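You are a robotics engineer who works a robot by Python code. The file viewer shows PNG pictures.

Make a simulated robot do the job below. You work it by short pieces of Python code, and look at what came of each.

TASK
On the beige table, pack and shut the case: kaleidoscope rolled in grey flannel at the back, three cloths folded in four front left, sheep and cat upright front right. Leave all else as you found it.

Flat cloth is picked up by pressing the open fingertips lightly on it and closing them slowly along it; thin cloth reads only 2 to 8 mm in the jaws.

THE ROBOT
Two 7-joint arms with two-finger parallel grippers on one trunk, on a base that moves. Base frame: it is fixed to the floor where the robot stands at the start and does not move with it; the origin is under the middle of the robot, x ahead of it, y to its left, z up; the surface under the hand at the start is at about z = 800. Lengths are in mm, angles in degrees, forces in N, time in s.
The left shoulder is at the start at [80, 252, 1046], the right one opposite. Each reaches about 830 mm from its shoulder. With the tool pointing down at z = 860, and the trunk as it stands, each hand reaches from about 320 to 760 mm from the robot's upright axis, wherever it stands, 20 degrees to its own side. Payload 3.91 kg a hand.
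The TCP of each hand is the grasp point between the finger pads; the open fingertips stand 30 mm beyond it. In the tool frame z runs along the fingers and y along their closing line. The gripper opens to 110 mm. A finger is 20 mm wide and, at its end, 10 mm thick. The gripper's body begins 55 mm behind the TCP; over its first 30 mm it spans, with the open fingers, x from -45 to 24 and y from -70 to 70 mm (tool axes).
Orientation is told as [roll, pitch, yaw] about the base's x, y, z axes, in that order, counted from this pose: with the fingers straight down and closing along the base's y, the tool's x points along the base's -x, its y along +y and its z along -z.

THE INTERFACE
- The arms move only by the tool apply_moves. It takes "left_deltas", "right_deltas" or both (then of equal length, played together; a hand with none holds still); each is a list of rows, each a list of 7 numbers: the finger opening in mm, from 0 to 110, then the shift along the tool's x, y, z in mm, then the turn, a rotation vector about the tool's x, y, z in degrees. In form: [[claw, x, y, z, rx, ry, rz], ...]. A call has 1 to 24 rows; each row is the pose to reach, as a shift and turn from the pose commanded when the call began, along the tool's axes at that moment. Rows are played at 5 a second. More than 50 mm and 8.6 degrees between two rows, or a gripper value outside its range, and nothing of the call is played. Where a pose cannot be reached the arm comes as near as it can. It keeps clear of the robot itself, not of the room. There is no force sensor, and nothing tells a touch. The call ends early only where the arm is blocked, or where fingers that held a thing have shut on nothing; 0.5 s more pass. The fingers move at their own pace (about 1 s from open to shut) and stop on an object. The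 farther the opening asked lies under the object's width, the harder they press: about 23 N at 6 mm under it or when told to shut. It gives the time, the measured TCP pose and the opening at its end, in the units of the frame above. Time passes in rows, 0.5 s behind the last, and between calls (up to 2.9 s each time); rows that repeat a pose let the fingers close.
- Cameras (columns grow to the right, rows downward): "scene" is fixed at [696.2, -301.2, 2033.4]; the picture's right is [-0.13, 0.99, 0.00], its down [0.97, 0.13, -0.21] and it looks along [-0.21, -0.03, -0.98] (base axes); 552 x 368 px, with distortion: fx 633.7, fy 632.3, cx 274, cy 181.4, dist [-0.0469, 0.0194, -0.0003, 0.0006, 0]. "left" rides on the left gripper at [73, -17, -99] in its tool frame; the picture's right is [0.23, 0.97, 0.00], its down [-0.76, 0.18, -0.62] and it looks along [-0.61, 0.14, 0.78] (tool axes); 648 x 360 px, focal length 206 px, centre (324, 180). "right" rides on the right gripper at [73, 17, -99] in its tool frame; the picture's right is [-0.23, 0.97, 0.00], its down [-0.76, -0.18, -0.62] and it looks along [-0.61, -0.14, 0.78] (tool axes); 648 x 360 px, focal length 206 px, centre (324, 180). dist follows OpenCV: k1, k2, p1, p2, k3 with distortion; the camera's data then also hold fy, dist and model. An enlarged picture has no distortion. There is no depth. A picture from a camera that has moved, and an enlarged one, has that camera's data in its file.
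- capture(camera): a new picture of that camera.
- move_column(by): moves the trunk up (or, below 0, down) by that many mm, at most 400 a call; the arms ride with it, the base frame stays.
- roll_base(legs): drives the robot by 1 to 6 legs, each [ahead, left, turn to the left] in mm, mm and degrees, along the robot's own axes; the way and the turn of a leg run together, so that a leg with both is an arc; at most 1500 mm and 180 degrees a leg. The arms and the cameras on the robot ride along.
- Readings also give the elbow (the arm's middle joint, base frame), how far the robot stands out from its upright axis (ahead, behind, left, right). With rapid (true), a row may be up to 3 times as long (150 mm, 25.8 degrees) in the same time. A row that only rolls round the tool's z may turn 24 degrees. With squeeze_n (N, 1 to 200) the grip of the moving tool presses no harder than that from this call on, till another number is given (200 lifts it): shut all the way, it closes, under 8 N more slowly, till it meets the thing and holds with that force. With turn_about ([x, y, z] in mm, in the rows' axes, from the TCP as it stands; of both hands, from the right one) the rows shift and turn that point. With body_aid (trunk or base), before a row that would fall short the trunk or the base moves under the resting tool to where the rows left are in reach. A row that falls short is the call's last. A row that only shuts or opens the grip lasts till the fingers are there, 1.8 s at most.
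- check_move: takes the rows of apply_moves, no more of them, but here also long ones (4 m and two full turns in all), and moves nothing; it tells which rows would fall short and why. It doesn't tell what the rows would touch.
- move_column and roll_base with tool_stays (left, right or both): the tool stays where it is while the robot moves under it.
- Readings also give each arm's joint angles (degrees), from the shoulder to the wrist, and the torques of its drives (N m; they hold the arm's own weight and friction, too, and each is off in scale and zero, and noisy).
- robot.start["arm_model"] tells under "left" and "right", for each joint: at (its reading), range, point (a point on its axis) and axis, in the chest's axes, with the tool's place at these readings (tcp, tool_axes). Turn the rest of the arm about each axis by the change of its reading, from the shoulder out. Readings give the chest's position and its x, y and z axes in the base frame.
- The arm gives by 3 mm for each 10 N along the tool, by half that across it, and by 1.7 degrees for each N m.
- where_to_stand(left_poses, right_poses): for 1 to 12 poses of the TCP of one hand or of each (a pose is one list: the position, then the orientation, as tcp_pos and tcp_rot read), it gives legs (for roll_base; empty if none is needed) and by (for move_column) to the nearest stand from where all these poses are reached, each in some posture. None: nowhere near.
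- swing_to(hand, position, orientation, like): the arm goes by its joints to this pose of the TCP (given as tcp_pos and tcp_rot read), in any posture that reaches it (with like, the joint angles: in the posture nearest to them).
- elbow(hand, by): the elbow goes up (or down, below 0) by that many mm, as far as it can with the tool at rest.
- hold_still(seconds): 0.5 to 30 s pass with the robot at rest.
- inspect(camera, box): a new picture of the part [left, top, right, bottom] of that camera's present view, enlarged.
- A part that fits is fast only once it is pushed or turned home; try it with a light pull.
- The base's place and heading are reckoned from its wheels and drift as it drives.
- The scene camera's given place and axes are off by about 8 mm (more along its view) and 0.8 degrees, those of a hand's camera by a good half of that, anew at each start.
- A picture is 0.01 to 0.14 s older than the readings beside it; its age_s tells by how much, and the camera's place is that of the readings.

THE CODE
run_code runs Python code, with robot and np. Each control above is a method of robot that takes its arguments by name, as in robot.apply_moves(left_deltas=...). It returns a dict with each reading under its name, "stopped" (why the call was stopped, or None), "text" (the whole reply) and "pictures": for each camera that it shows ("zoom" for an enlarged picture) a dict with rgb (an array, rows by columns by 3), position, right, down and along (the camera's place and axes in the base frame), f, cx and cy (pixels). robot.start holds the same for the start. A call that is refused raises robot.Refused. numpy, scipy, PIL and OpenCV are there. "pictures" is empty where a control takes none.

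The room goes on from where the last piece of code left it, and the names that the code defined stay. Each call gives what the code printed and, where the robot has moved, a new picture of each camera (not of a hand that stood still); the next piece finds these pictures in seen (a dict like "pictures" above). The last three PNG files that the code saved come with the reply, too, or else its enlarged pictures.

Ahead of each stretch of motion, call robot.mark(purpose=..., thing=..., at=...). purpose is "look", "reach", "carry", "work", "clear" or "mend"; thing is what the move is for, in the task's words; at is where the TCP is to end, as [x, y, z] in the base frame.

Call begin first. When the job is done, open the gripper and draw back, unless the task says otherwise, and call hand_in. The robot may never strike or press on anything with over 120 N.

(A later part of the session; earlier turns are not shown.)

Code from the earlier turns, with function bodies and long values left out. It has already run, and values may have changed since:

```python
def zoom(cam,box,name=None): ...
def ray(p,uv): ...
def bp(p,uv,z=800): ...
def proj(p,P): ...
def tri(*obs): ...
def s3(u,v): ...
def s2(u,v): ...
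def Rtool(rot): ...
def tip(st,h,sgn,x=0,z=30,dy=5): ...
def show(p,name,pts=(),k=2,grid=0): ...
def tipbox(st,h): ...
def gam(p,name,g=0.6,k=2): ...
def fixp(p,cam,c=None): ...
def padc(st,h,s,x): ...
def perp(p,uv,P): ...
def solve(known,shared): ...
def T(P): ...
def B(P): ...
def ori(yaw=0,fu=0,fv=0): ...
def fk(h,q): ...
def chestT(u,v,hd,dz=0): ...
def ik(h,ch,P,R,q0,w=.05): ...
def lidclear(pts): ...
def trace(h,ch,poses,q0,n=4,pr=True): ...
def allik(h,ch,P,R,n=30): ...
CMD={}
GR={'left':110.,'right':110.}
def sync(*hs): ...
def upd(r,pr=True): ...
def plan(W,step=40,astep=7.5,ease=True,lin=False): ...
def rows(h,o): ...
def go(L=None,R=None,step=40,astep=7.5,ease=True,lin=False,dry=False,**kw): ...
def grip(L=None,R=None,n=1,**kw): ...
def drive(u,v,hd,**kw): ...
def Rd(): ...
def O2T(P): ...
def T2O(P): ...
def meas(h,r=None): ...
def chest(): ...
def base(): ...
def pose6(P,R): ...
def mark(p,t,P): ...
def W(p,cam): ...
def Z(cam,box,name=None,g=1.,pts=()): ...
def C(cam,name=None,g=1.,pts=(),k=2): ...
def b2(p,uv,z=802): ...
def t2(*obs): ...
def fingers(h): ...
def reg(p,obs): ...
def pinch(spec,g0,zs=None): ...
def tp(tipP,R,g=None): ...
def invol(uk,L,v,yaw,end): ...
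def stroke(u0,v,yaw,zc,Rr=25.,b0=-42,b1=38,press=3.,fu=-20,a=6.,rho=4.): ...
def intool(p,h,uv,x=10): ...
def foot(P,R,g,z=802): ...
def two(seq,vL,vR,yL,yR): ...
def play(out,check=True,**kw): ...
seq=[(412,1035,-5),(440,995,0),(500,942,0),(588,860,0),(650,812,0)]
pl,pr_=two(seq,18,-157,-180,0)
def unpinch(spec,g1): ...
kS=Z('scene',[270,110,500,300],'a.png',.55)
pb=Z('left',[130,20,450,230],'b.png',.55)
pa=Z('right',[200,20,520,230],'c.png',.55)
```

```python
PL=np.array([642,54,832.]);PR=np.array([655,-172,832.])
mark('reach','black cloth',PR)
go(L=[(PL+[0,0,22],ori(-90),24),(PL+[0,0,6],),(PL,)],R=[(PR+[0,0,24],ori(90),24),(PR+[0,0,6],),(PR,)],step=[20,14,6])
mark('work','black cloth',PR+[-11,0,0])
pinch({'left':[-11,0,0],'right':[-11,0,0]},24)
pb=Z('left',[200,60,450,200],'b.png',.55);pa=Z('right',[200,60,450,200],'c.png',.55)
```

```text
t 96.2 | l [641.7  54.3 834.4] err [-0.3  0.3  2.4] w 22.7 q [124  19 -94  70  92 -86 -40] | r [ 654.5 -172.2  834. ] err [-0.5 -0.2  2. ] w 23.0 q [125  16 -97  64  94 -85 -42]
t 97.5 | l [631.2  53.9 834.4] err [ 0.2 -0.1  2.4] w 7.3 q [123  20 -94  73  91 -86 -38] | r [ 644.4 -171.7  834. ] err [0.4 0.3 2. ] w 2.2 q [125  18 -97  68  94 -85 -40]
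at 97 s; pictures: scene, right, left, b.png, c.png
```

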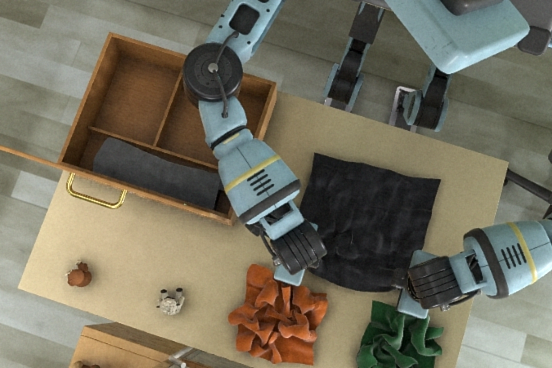

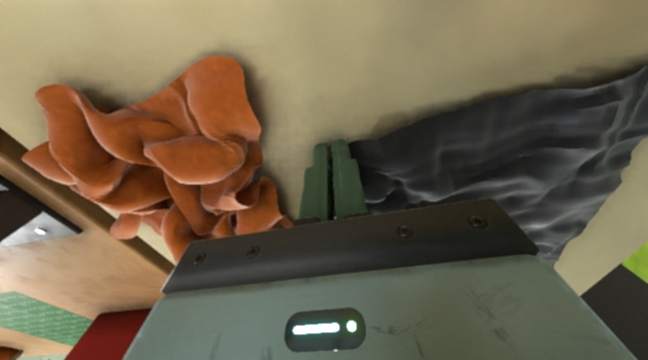

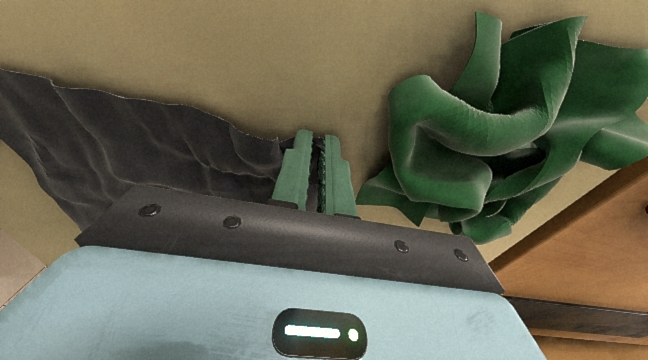

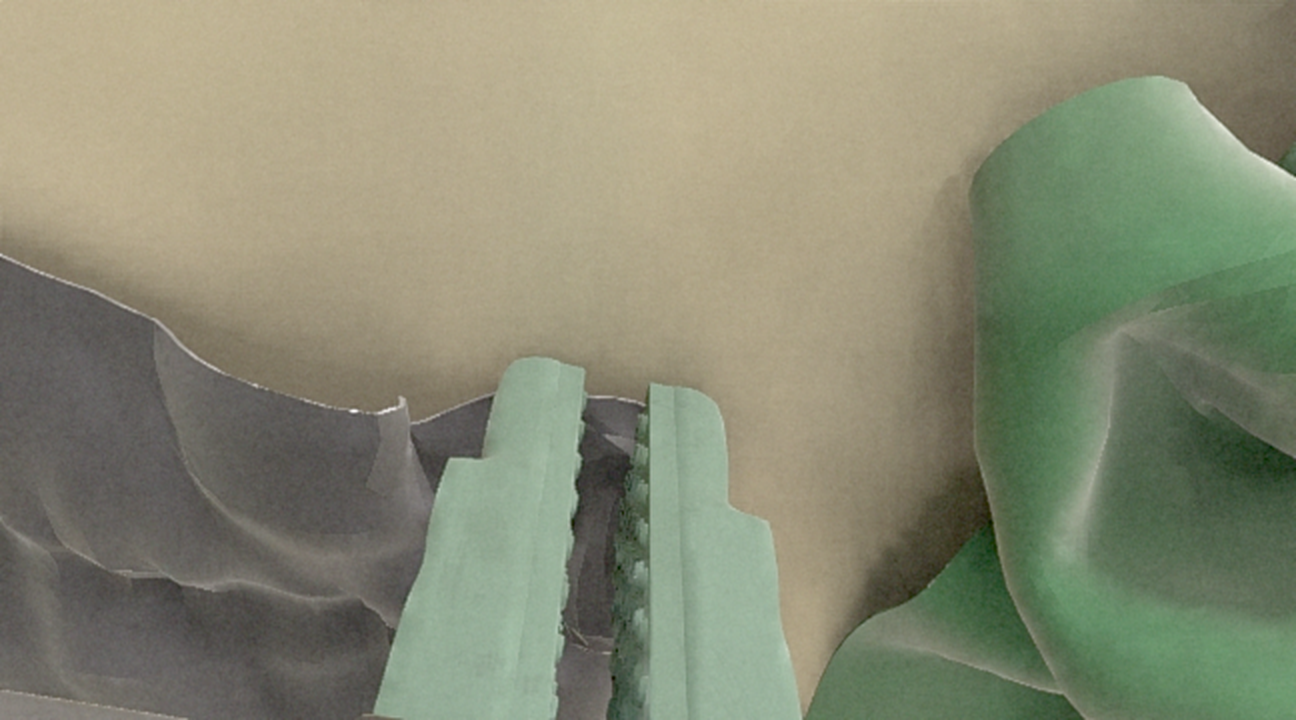

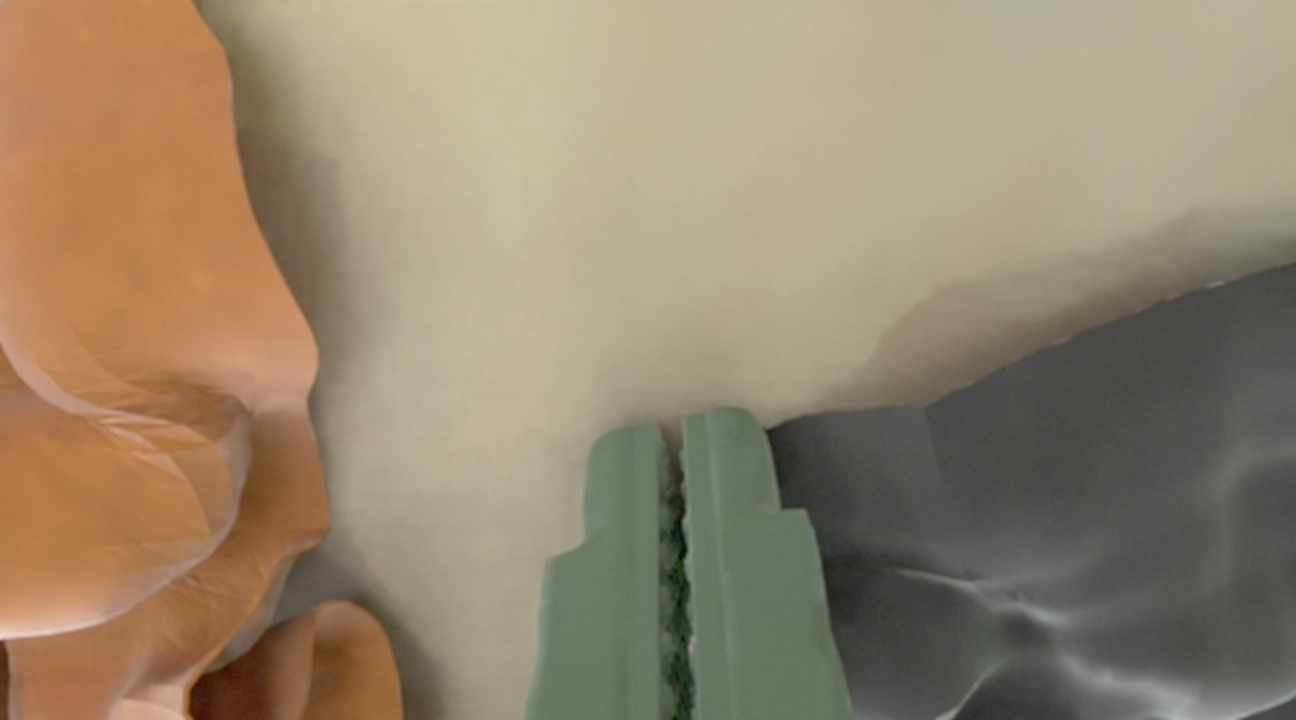

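```python
mark('work','black cloth',[447,-180,836])
go(L=[([627,54,850],)],R=[([640,-175,850],)],step=9)
pb=Z('left',[240,90,400,180],'b.png',.5);pa=Z('right',[250,90,410,180],'c.png',.5)
```

```text
t 98.6 | l [627.2  54.1 850.3] err [0.2 0.1 0.3] w 1.9 q [126  21 -94  75  93 -87 -37] | r [ 639.2 -175.   848.5] err [-0.8 -0.  -1.5] w 2.2 q [126  19 -96  70  94 -86 -39]
at 99 s; pictures: scene, right, left, b.png, c.png
```

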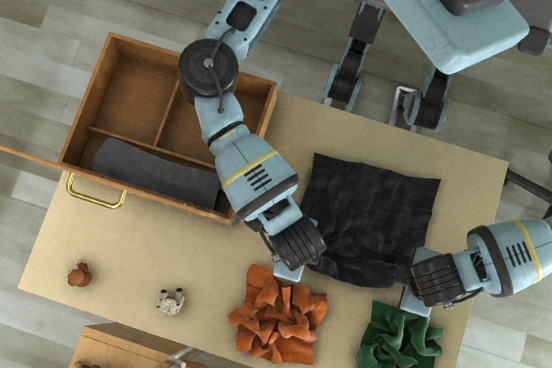

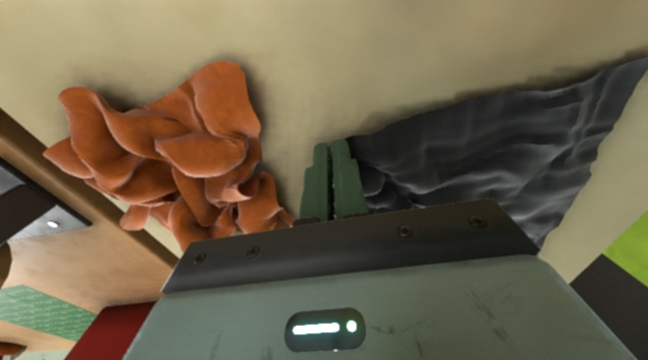

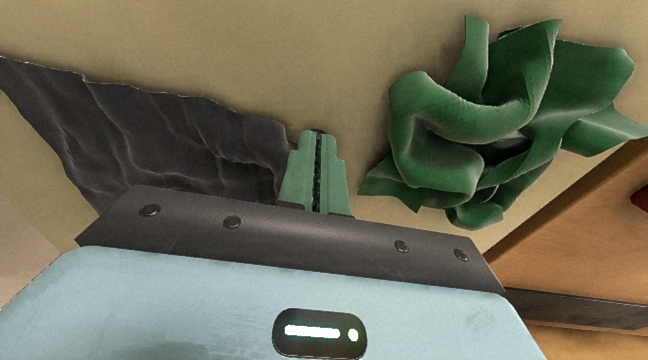

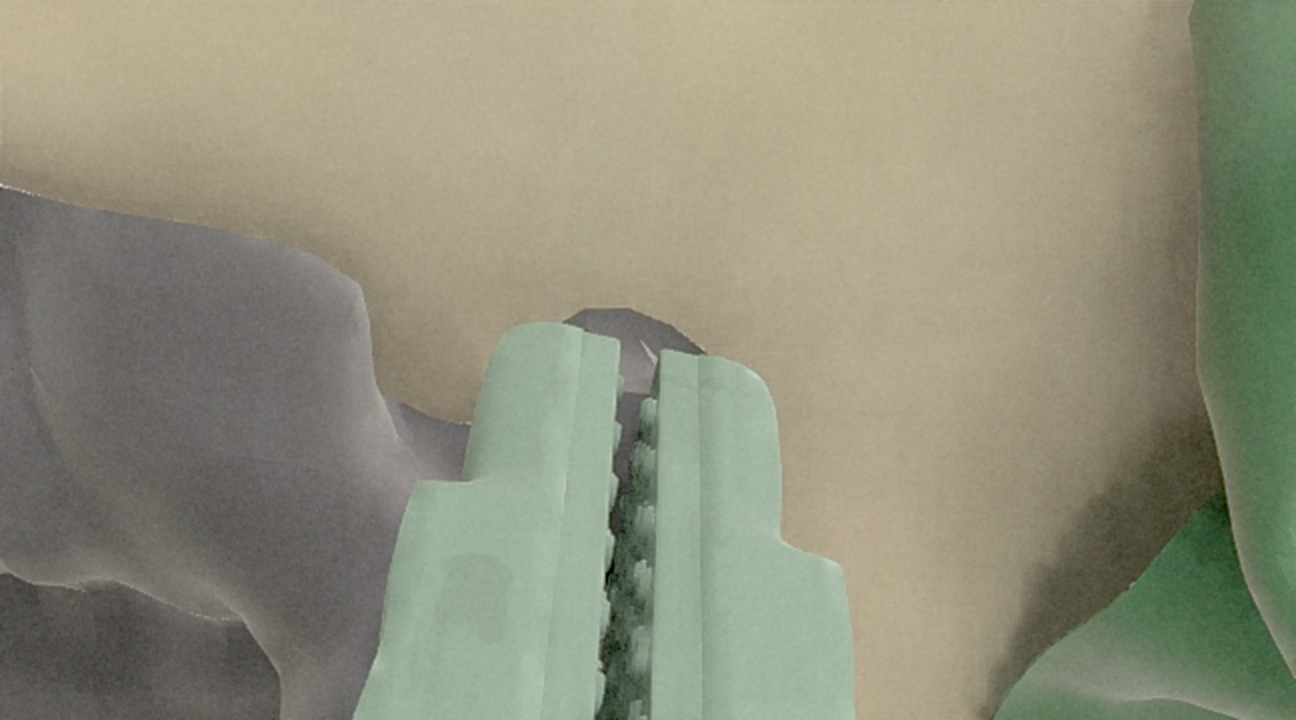

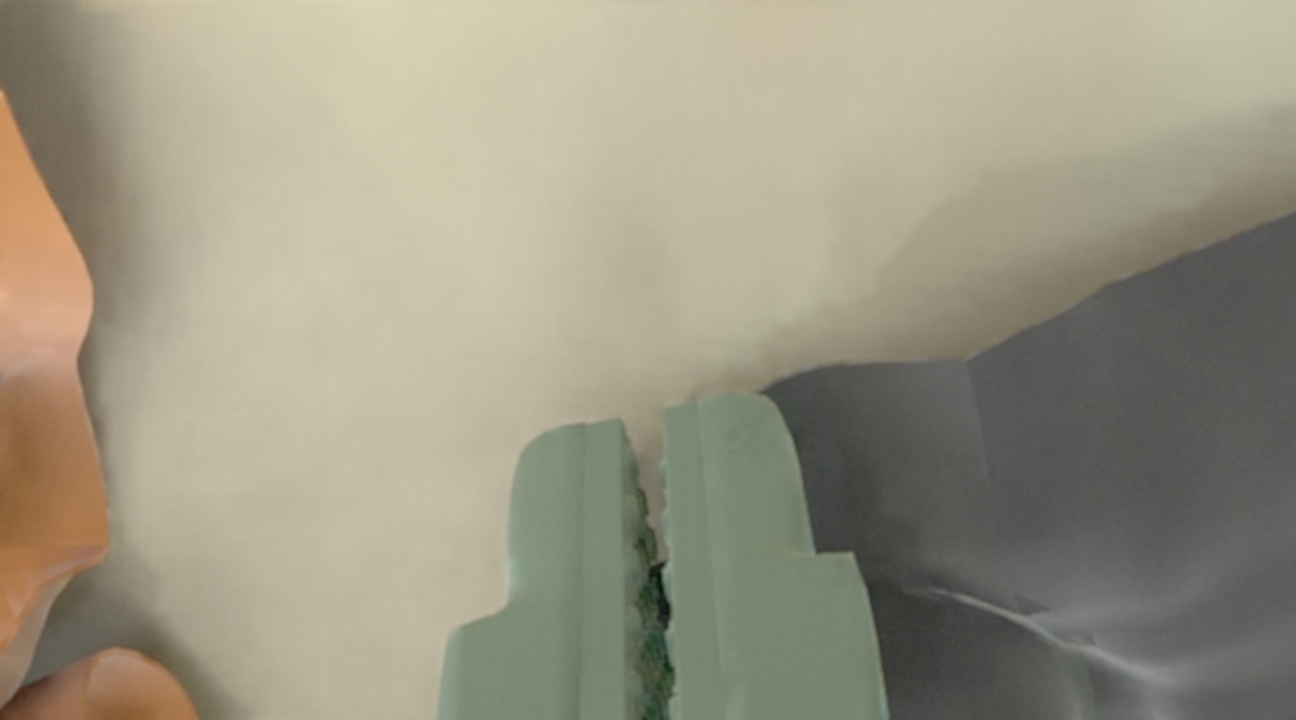

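```python
def foldpath(p0,p1,yaw,apex=68,fu1=-20,zend=812):
    out=[]
    for f,zf,lf in[(.2,.62,.15),(.5,1,.5),(.8,.6,.85),(1,0,1)]:
        p=np.array(p0[:2])*(1-f)+np.array(p1[:2])*f
        out.append(tp([p[0],p[1],zend+(apex+802-zend)*zf],ori(yaw,fu1*lf)))
    return out
pl=foldpath([627,54],[432,55],-90); pr_=foldpath([640,-175],[453,-180],90)
go(L=pl,R=pr_,step=22)
kS=Z('scene',[270,110,500,300],'a.png',.55)
pb=Z('left',[180,20,500,200],'b.png',.5);pa=Z('right',[160,20,480,200],'c.png',.5)
```

```text
t 101.5 | l [421.1  55.7 840.5] err [-0.6  0.7  0.3] w 1.9 q [ 128   36 -101  137   67  -86   13] | r [ 442.1 -179.5  839.5] err [-0.6  0.5 -0.7] w 2.2 q [ 129   36 -102  133   68  -83   10]
at 102 s; pictures: scene, right, left, a.png, b.png, c.png
```

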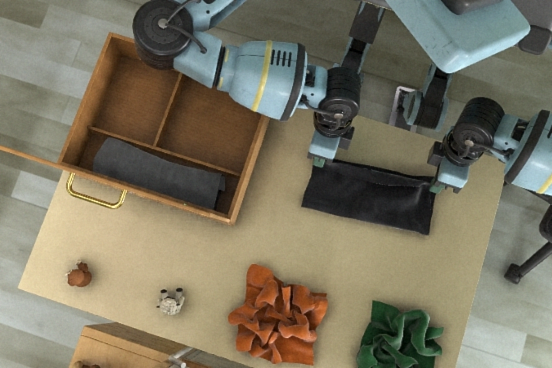

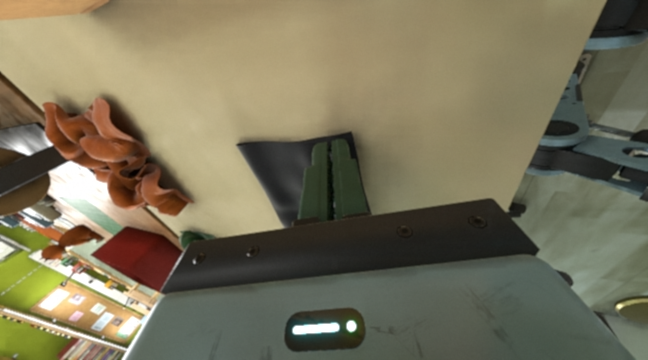

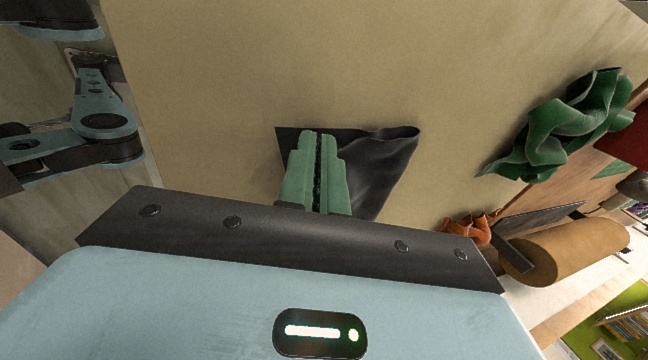

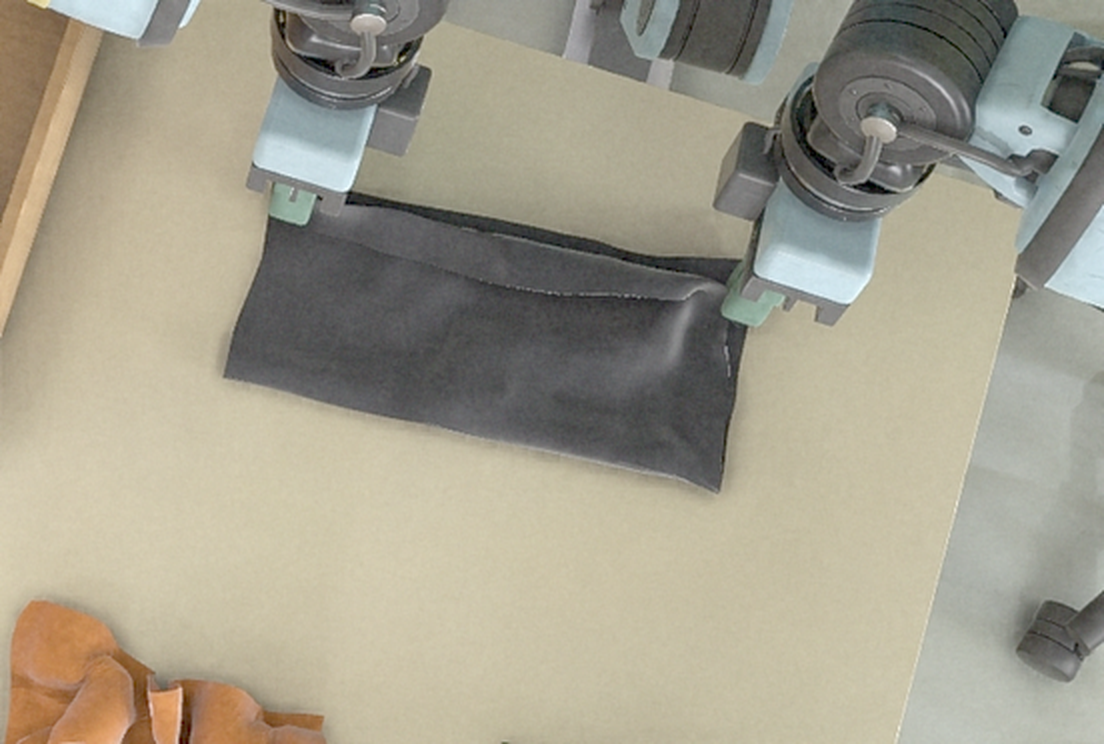

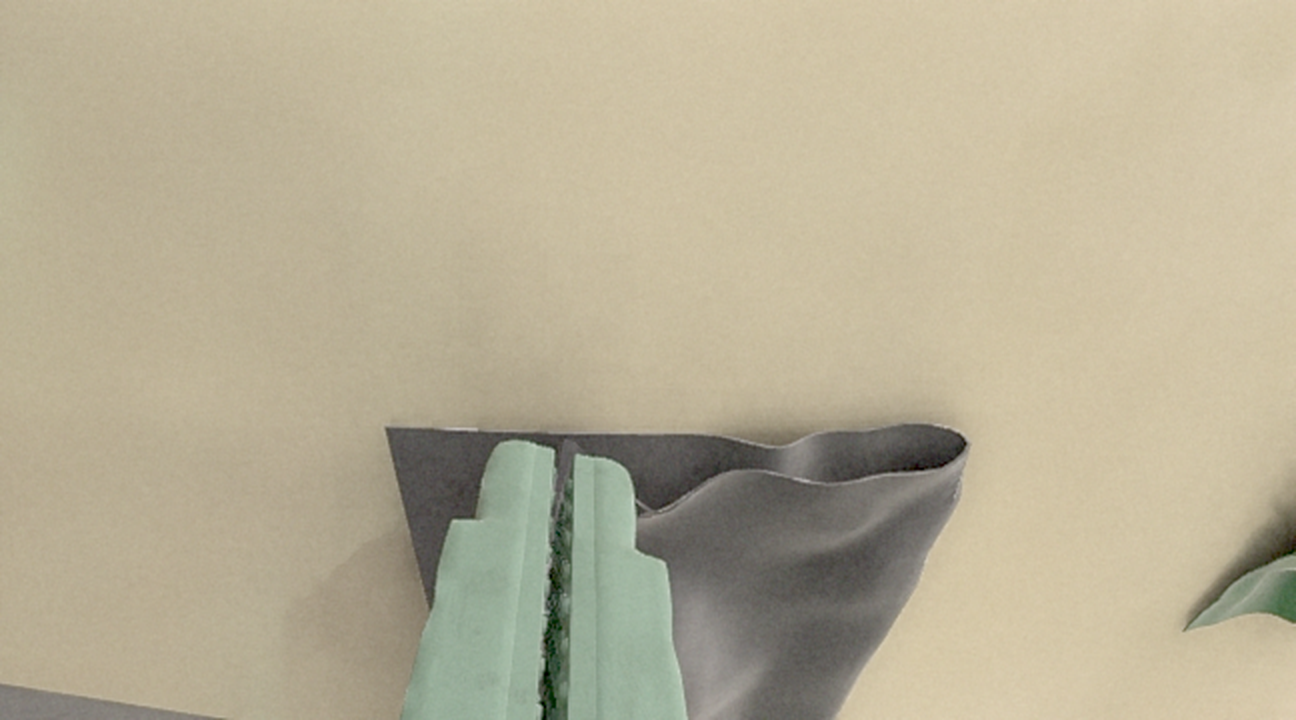

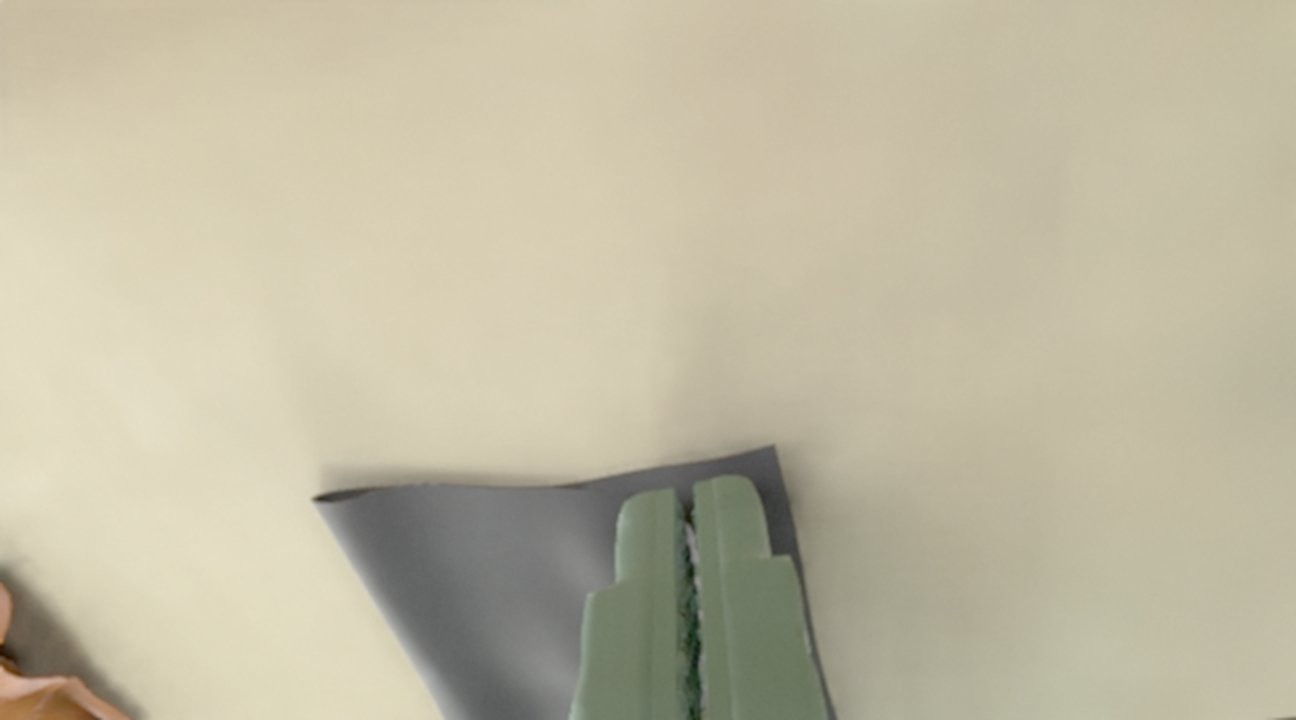

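```python
mark('clear','black cloth',[415,-180,865])
go(L=[tp([438,55,811],ori(-90,-14))],R=[tp([459,-180,811],ori(90,-14))],step=8)
grip(L=30,R=30)
go(L=[tp([418,55,812],ori(-90,-6)),tp([400,55,815],ori(-90,-3)),tp([395,58,850],ori(-90,0))],R=[tp([439,-180,812],ori(90,-6)),tp([421,-180,815],ori(90,-3)),tp([412,-183,850],ori(90,0))],step=14)
kS=Z('scene',[280,130,460,260],'a.png',.55)
pb=Z('left',[180,20,500,200],'b.png',.5);pa=Z('right',[160,20,480,200],'c.png',.5)
```

```text
t 103.1 | l [430.7  55.4 840.6] err [-0.   0.4  0.5] w 1.9 q [128  36 -99 132  74 -84   7] | r [ 451.1 -179.7  840.1] err [-0.6  0.3 -0. ] w 2.2 q [ 129   36 -101  128   75  -82    4]
t 103.9 | l [430.6  55.4 840.6] err [-0.1  0.4  0.5] w 30.0 q [128  36 -99 132  74 -84   7] | r [ 451.  -179.7  840.1] err [-0.7  0.3 -0. ] w 30.2 q [ 129   36 -101  128   75  -82    4]
t 105.6 | l [394.5  58.1 880.4] err [-0.5  0.1  0.4] w 30.0 q [133  37 -93 130  97 -87   3] | r [ 411.  -182.1  880.4] err [-1.   0.9  0.4] w 30.2 q [134  37 -95 127  97 -86   0]
at 106 s; pictures: scene, right, left, a.png, b.png, c.png
```

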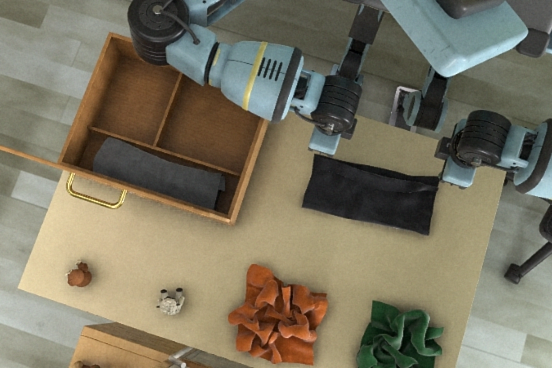

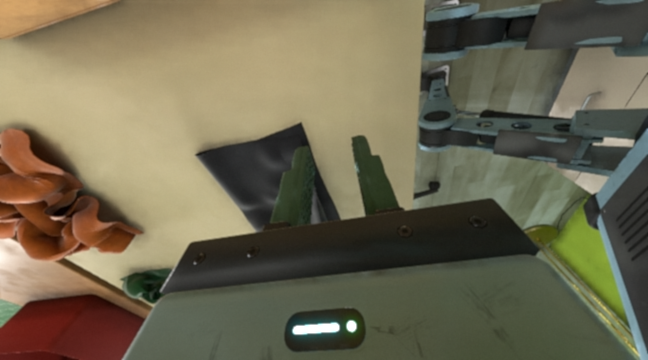

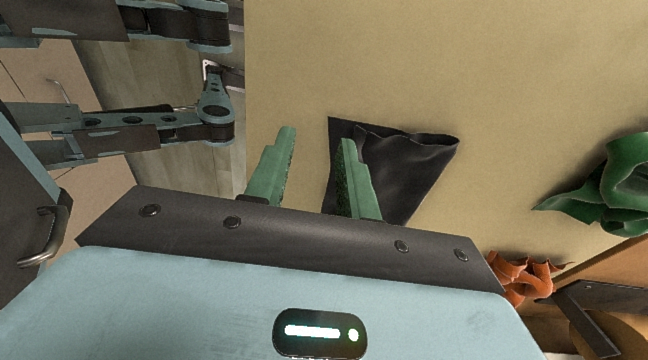

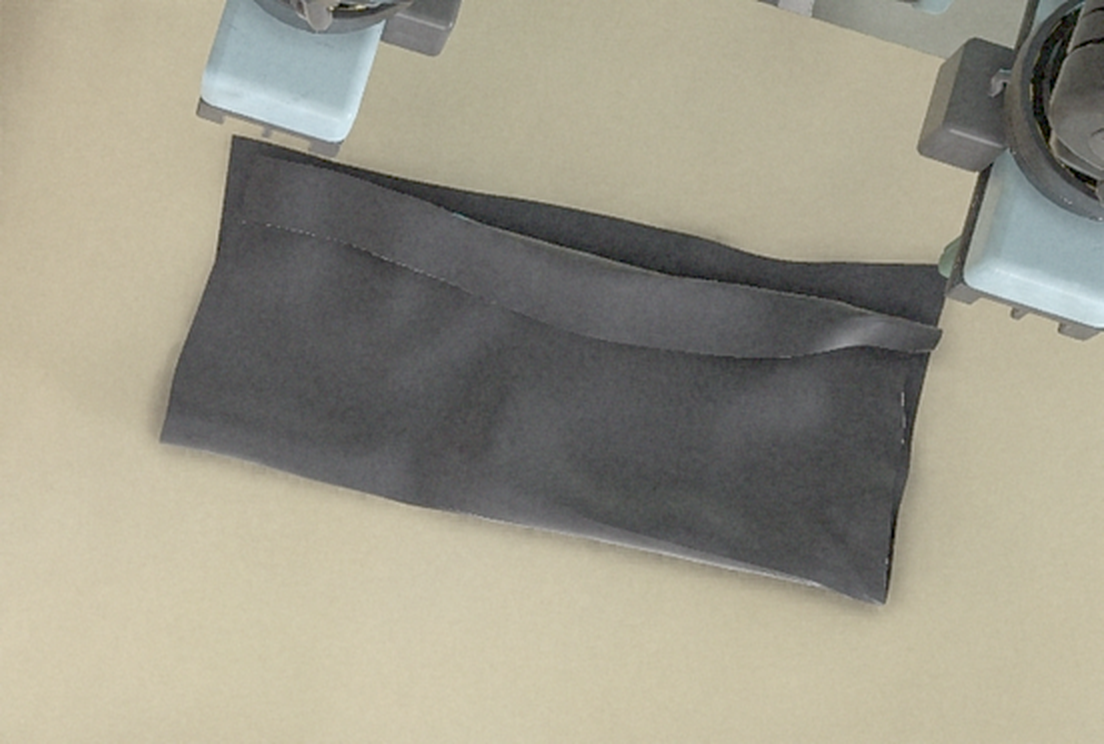

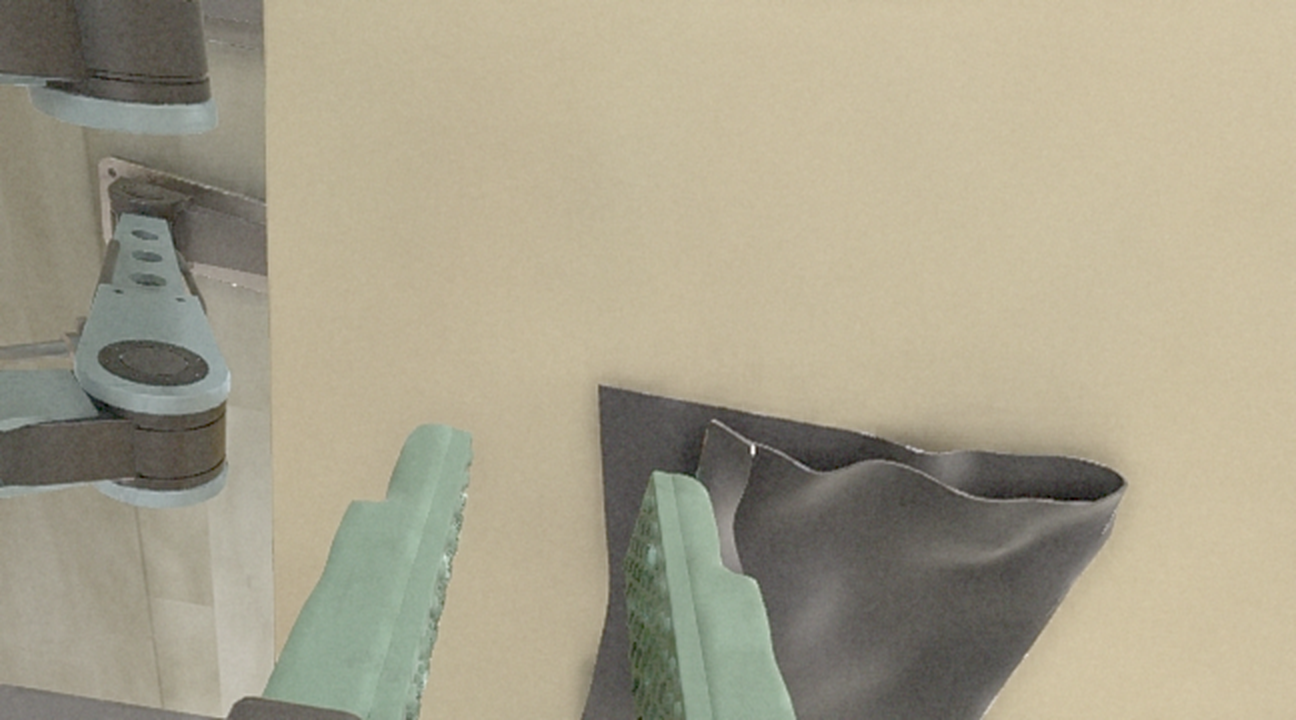

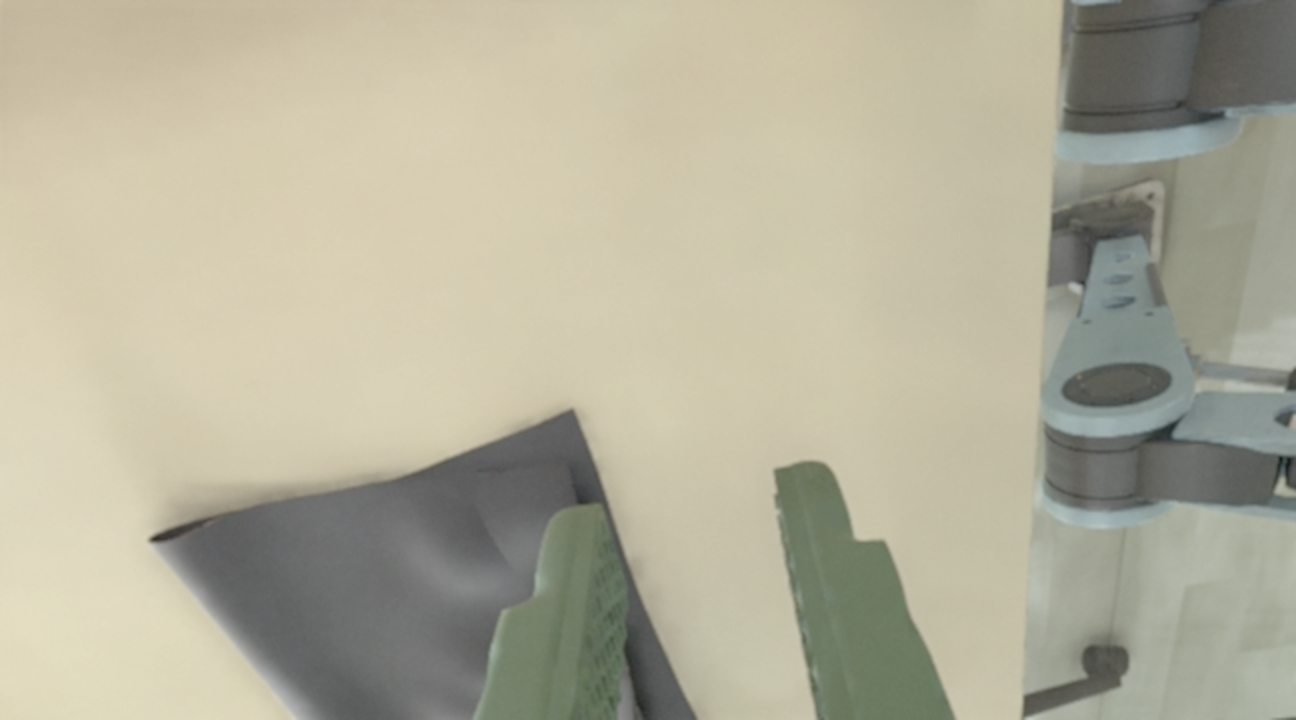

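```python
print('crease',[b2(kS,uv,806) for uv in [(161,441),(230,457),(480,520),(820,585),(886,604)]])
print('near',[b2(kS,uv,803) for uv in [(232,135),(550,200),(940,265)]])
print('hemfold',[b2(kS,uv,807) for uv in [(255,155),(550,248),(941,330)]],'edge',[b2(kS,uv,806) for uv in [(245,222),(550,328),(935,350)]])
print('hand views',b2(pa,(152,540),806),b2(pb,(1127,485),808))
```

```text
crease [array([ 547. , -182.7,  806. ]), array([ 544.9, -158.5,  806. ]), array([539.1, -70.4, 806. ]), array([524.4,  46.4, 806. ]), array([523.6,  69.6, 806. ])]
near [array([ 435.3, -192. ,  803. ]), array([423. , -79.3, 803. ]), array([403. ,  56.4, 803. ])]
hemfold [array([ 440.6, -182.2,  807. ]), array([440.4, -74.7, 807. ]), array([426.2,  62.1, 807. ])] edge [array([ 464.3, -178.3,  806. ]), array([467.4, -66.6, 806. ]), array([433.4,  62.2, 806. ])]
hand views [ 546.6 -182.5  806. ] [525.9  68.2 808. ]
at 106 s; pictures: none, as the robot has not moved
```

```python
PL=np.array([521,57,832.5]);PR=np.array([543,-171,832.5])
mark('mend','black cloth',PR)
go(L=[(PL+[-12,0,32],ori(-86),22),(PL+[0,0,8],),(PL,)],R=[(PR+[-12,0,32],ori(94),26),(PR+[0,0,8],),(PR,)],step=[35,16,6])
def pinch(spec):
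    out={}; n=max(int(np.ceil((GR[h]-12)/5)) for h in spec)
    for h,d in spec.items():
        g0=GR[h]; gs=list(np.linspace(g0,12,n+1)[1:])+[0,0,0]
        fr=[min(1,(g0-g)/(g0-2.)) for g in gs]; fr[-3]=(fr[-4]+1)/2
        out[h]=[(CMD[h][0]+np.array(d,float)*f,CMD[h][1],g) for g,f in zip(gs,fr)]
    return play(out)
pinch({'left':[-4,0,0],'right':[12,1,0]})
pb=Z('left',[200,60,450,200],'b.png',.5);pa=Z('right',[200,60,450,200],'c.png',.5)
```

```text
t 107.4 | l [520.6  57.1 833.5] err [-0.4  0.1  1. ] w 21.9 q [127  31 -97 104  91 -84 -14] | r [ 542.  -170.6  834.7] err [-1.   0.4  2.2] w 26.2 q [127  28 -98  98  93 -84 -25]
t 109.1 | l [516.6  57.3 833.8] err [-0.4  0.3  1.3] w 2.4 q [127  32 -97 105  91 -84 -13] | r [ 553.3 -169.1  834.7] err [-1.7  0.9  2.2] w 1.1 q [127  28 -97  95  92 -84 -27]
at 109 s; pictures: scene, right, left, b.png, c.png
```

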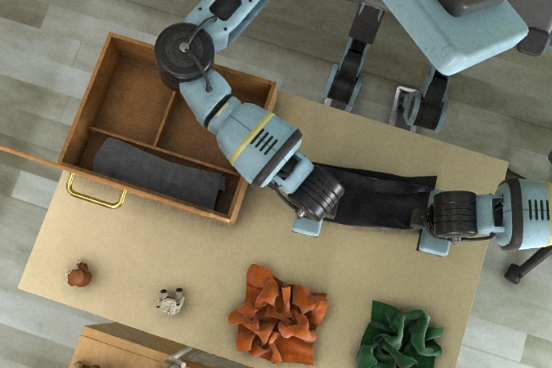

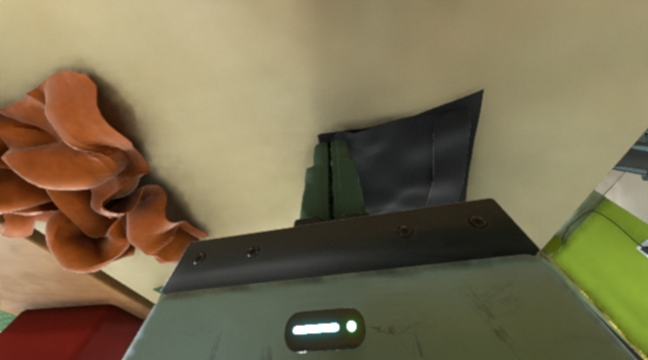

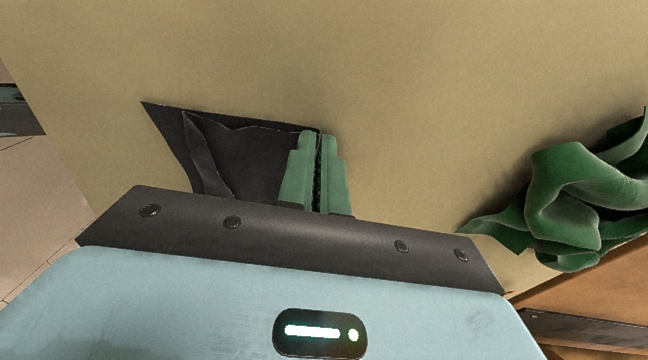

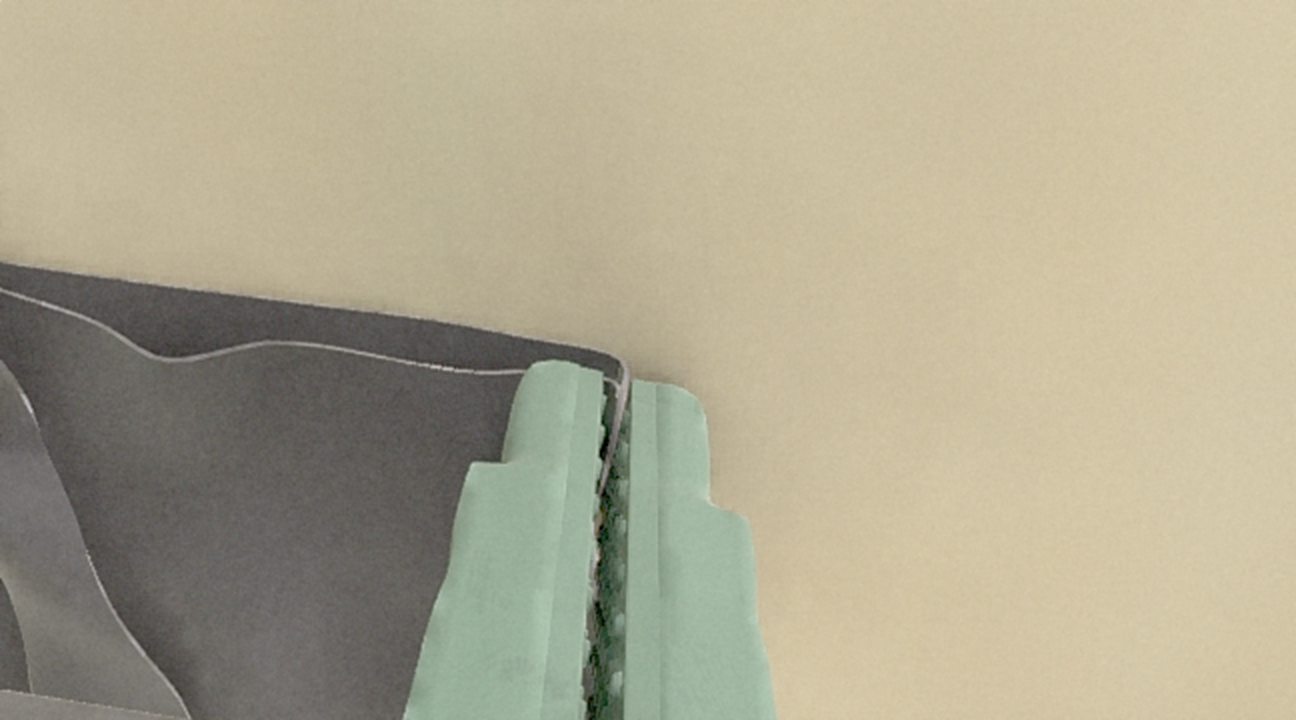

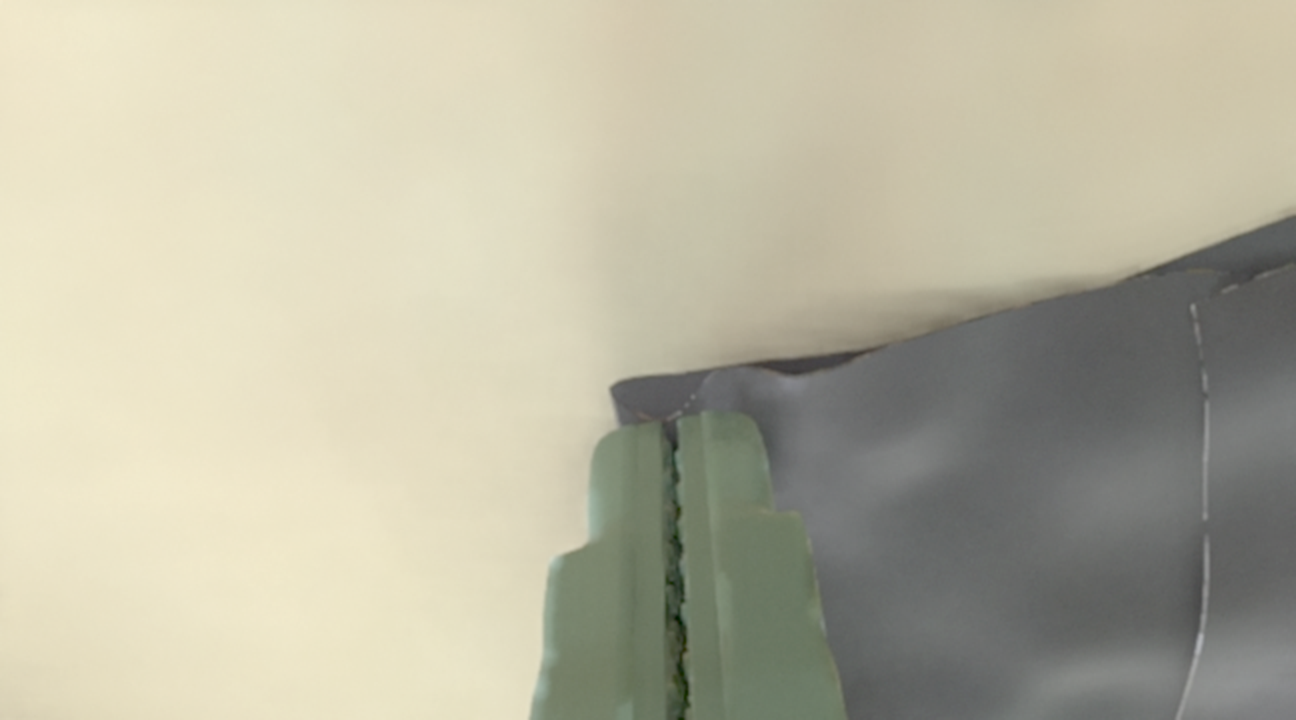

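```python
go(L=[([517,57,845],)],R=[([553,-170,850],)],step=10)
pa=Z('right',[240,80,520,220],'c.png',.5)
kS=Z('scene',[280,130,460,260],'a.png',.55)
```

```text
t 109.8 | l [516.7  57.5 845.6] err [-0.3  0.5  0.6] w 2.4 q [128  32 -96 105  92 -85 -13] | r [ 552.  -170.2  849.2] err [-1.  -0.2 -0.8] w 0.3 q [128  28 -96  96  94 -85 -26]
at 110 s; pictures: scene, right, left, c.png, a.png
```

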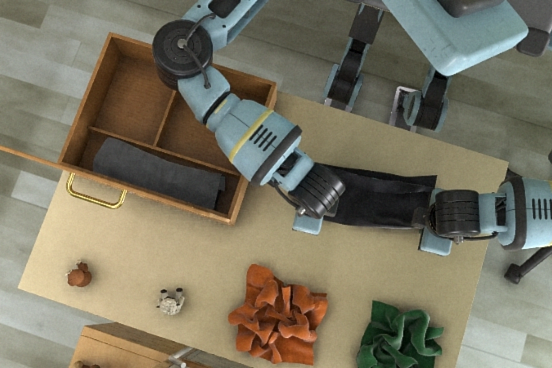

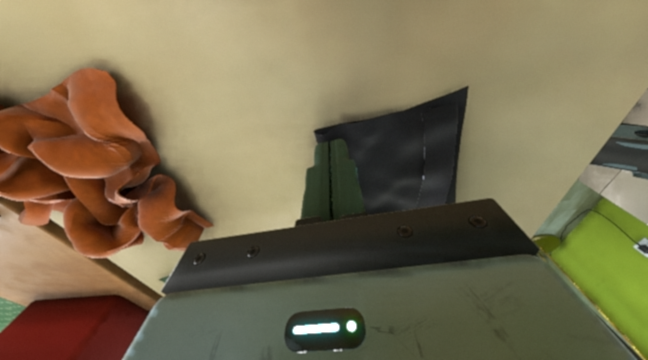

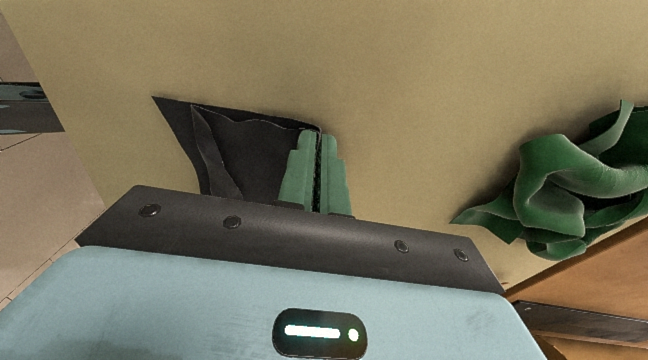

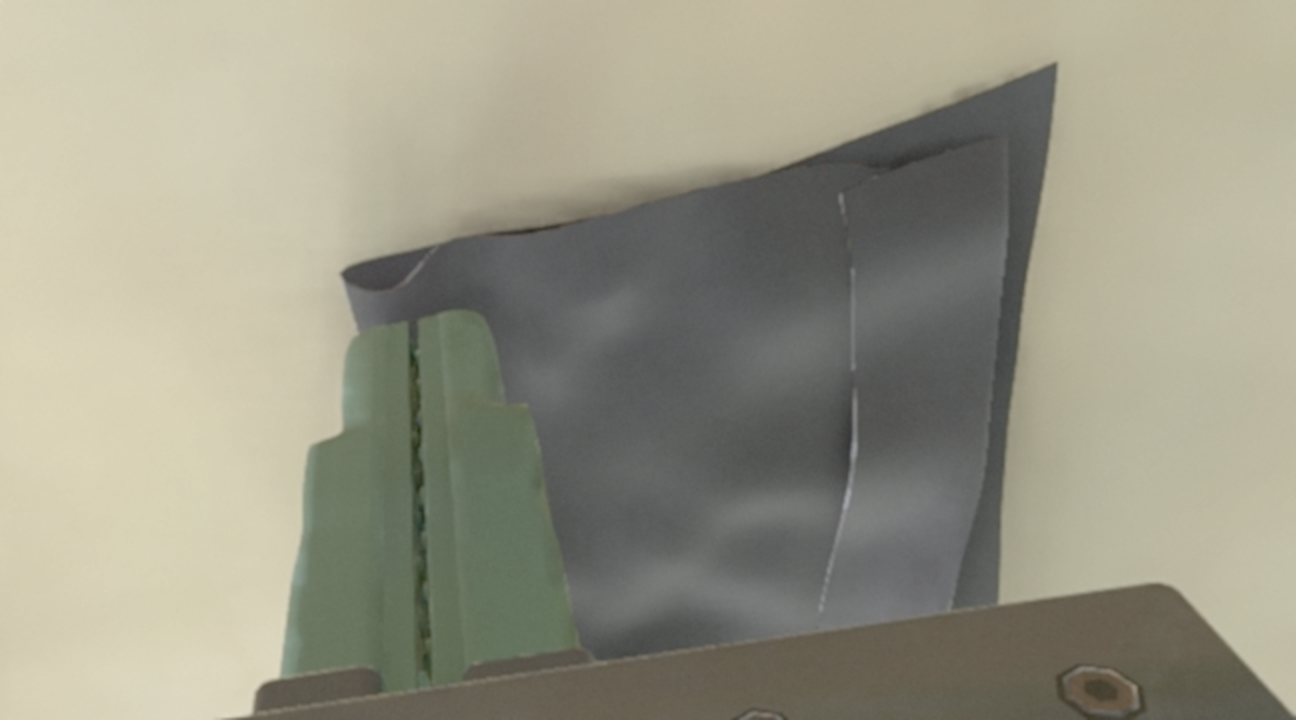

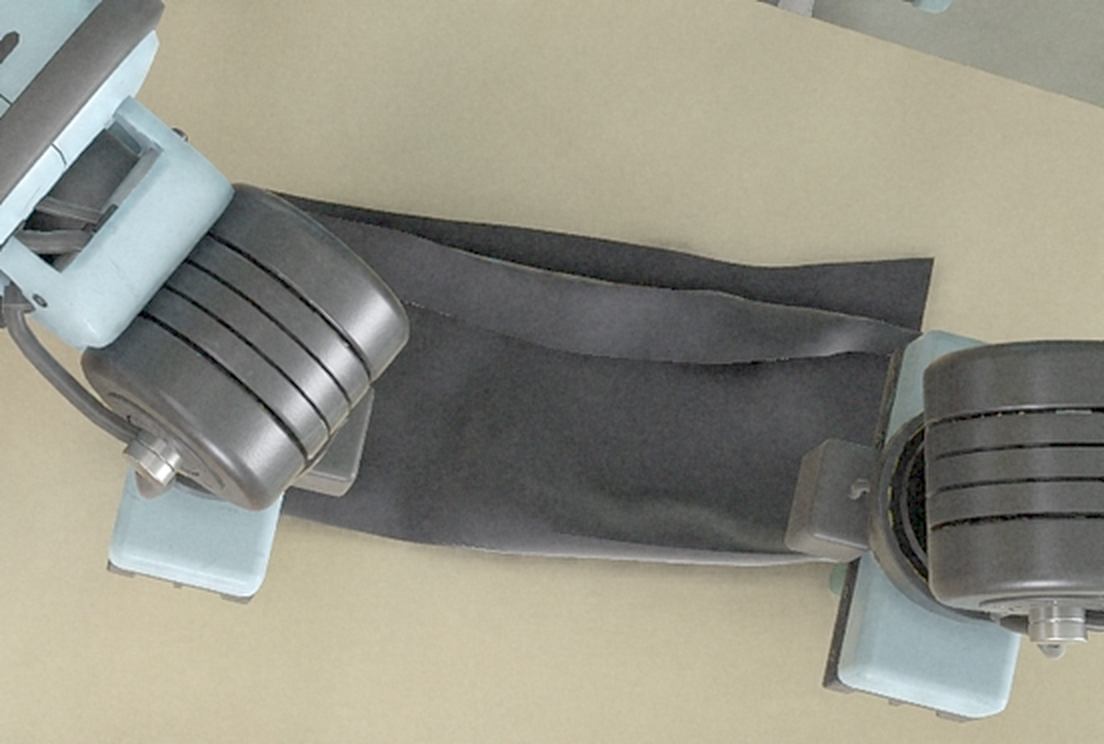

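```python
c=b2(pa,(342,272),806); print(c,b2(pa,(1057,63),803),b2(pa,(1003,138),807),b2(pa,(841,194),806))
Rr=ori(98,4); tipP=np.array([c[0]-7,c[1]+12,802.2])
mark('mend','black cloth',tipP+[0,0,30])
go(R=[tp(tipP+[0,0,16],ori(96,2),24),tp(tipP+[0,0,6],Rr),tp(tipP,Rr)],step=[3,8,6])
pinch({'right':[-11,-1,0]})
pa=Z('right',[240,80,520,220],'c.png',.5)
```

```text
[ 562.9 -182.5  806. ] [ 455.1 -197.6  803. ] [ 462.5 -189.3  807. ] [ 484.5 -183.7  806. ]
t 111.0 | r [ 557.1 -170.7  834.5] err [-0.8 -0.2  2.4] w 24.0 q [126  26 -96  91  96 -87 -34]
t 112.3 | r [ 546.9 -170.5  834.3] err [-0.   1.   2.2] w 3.0 q [126  27 -97  94  96 -86 -32]
at 112 s; pictures: scene, right, c.png
```

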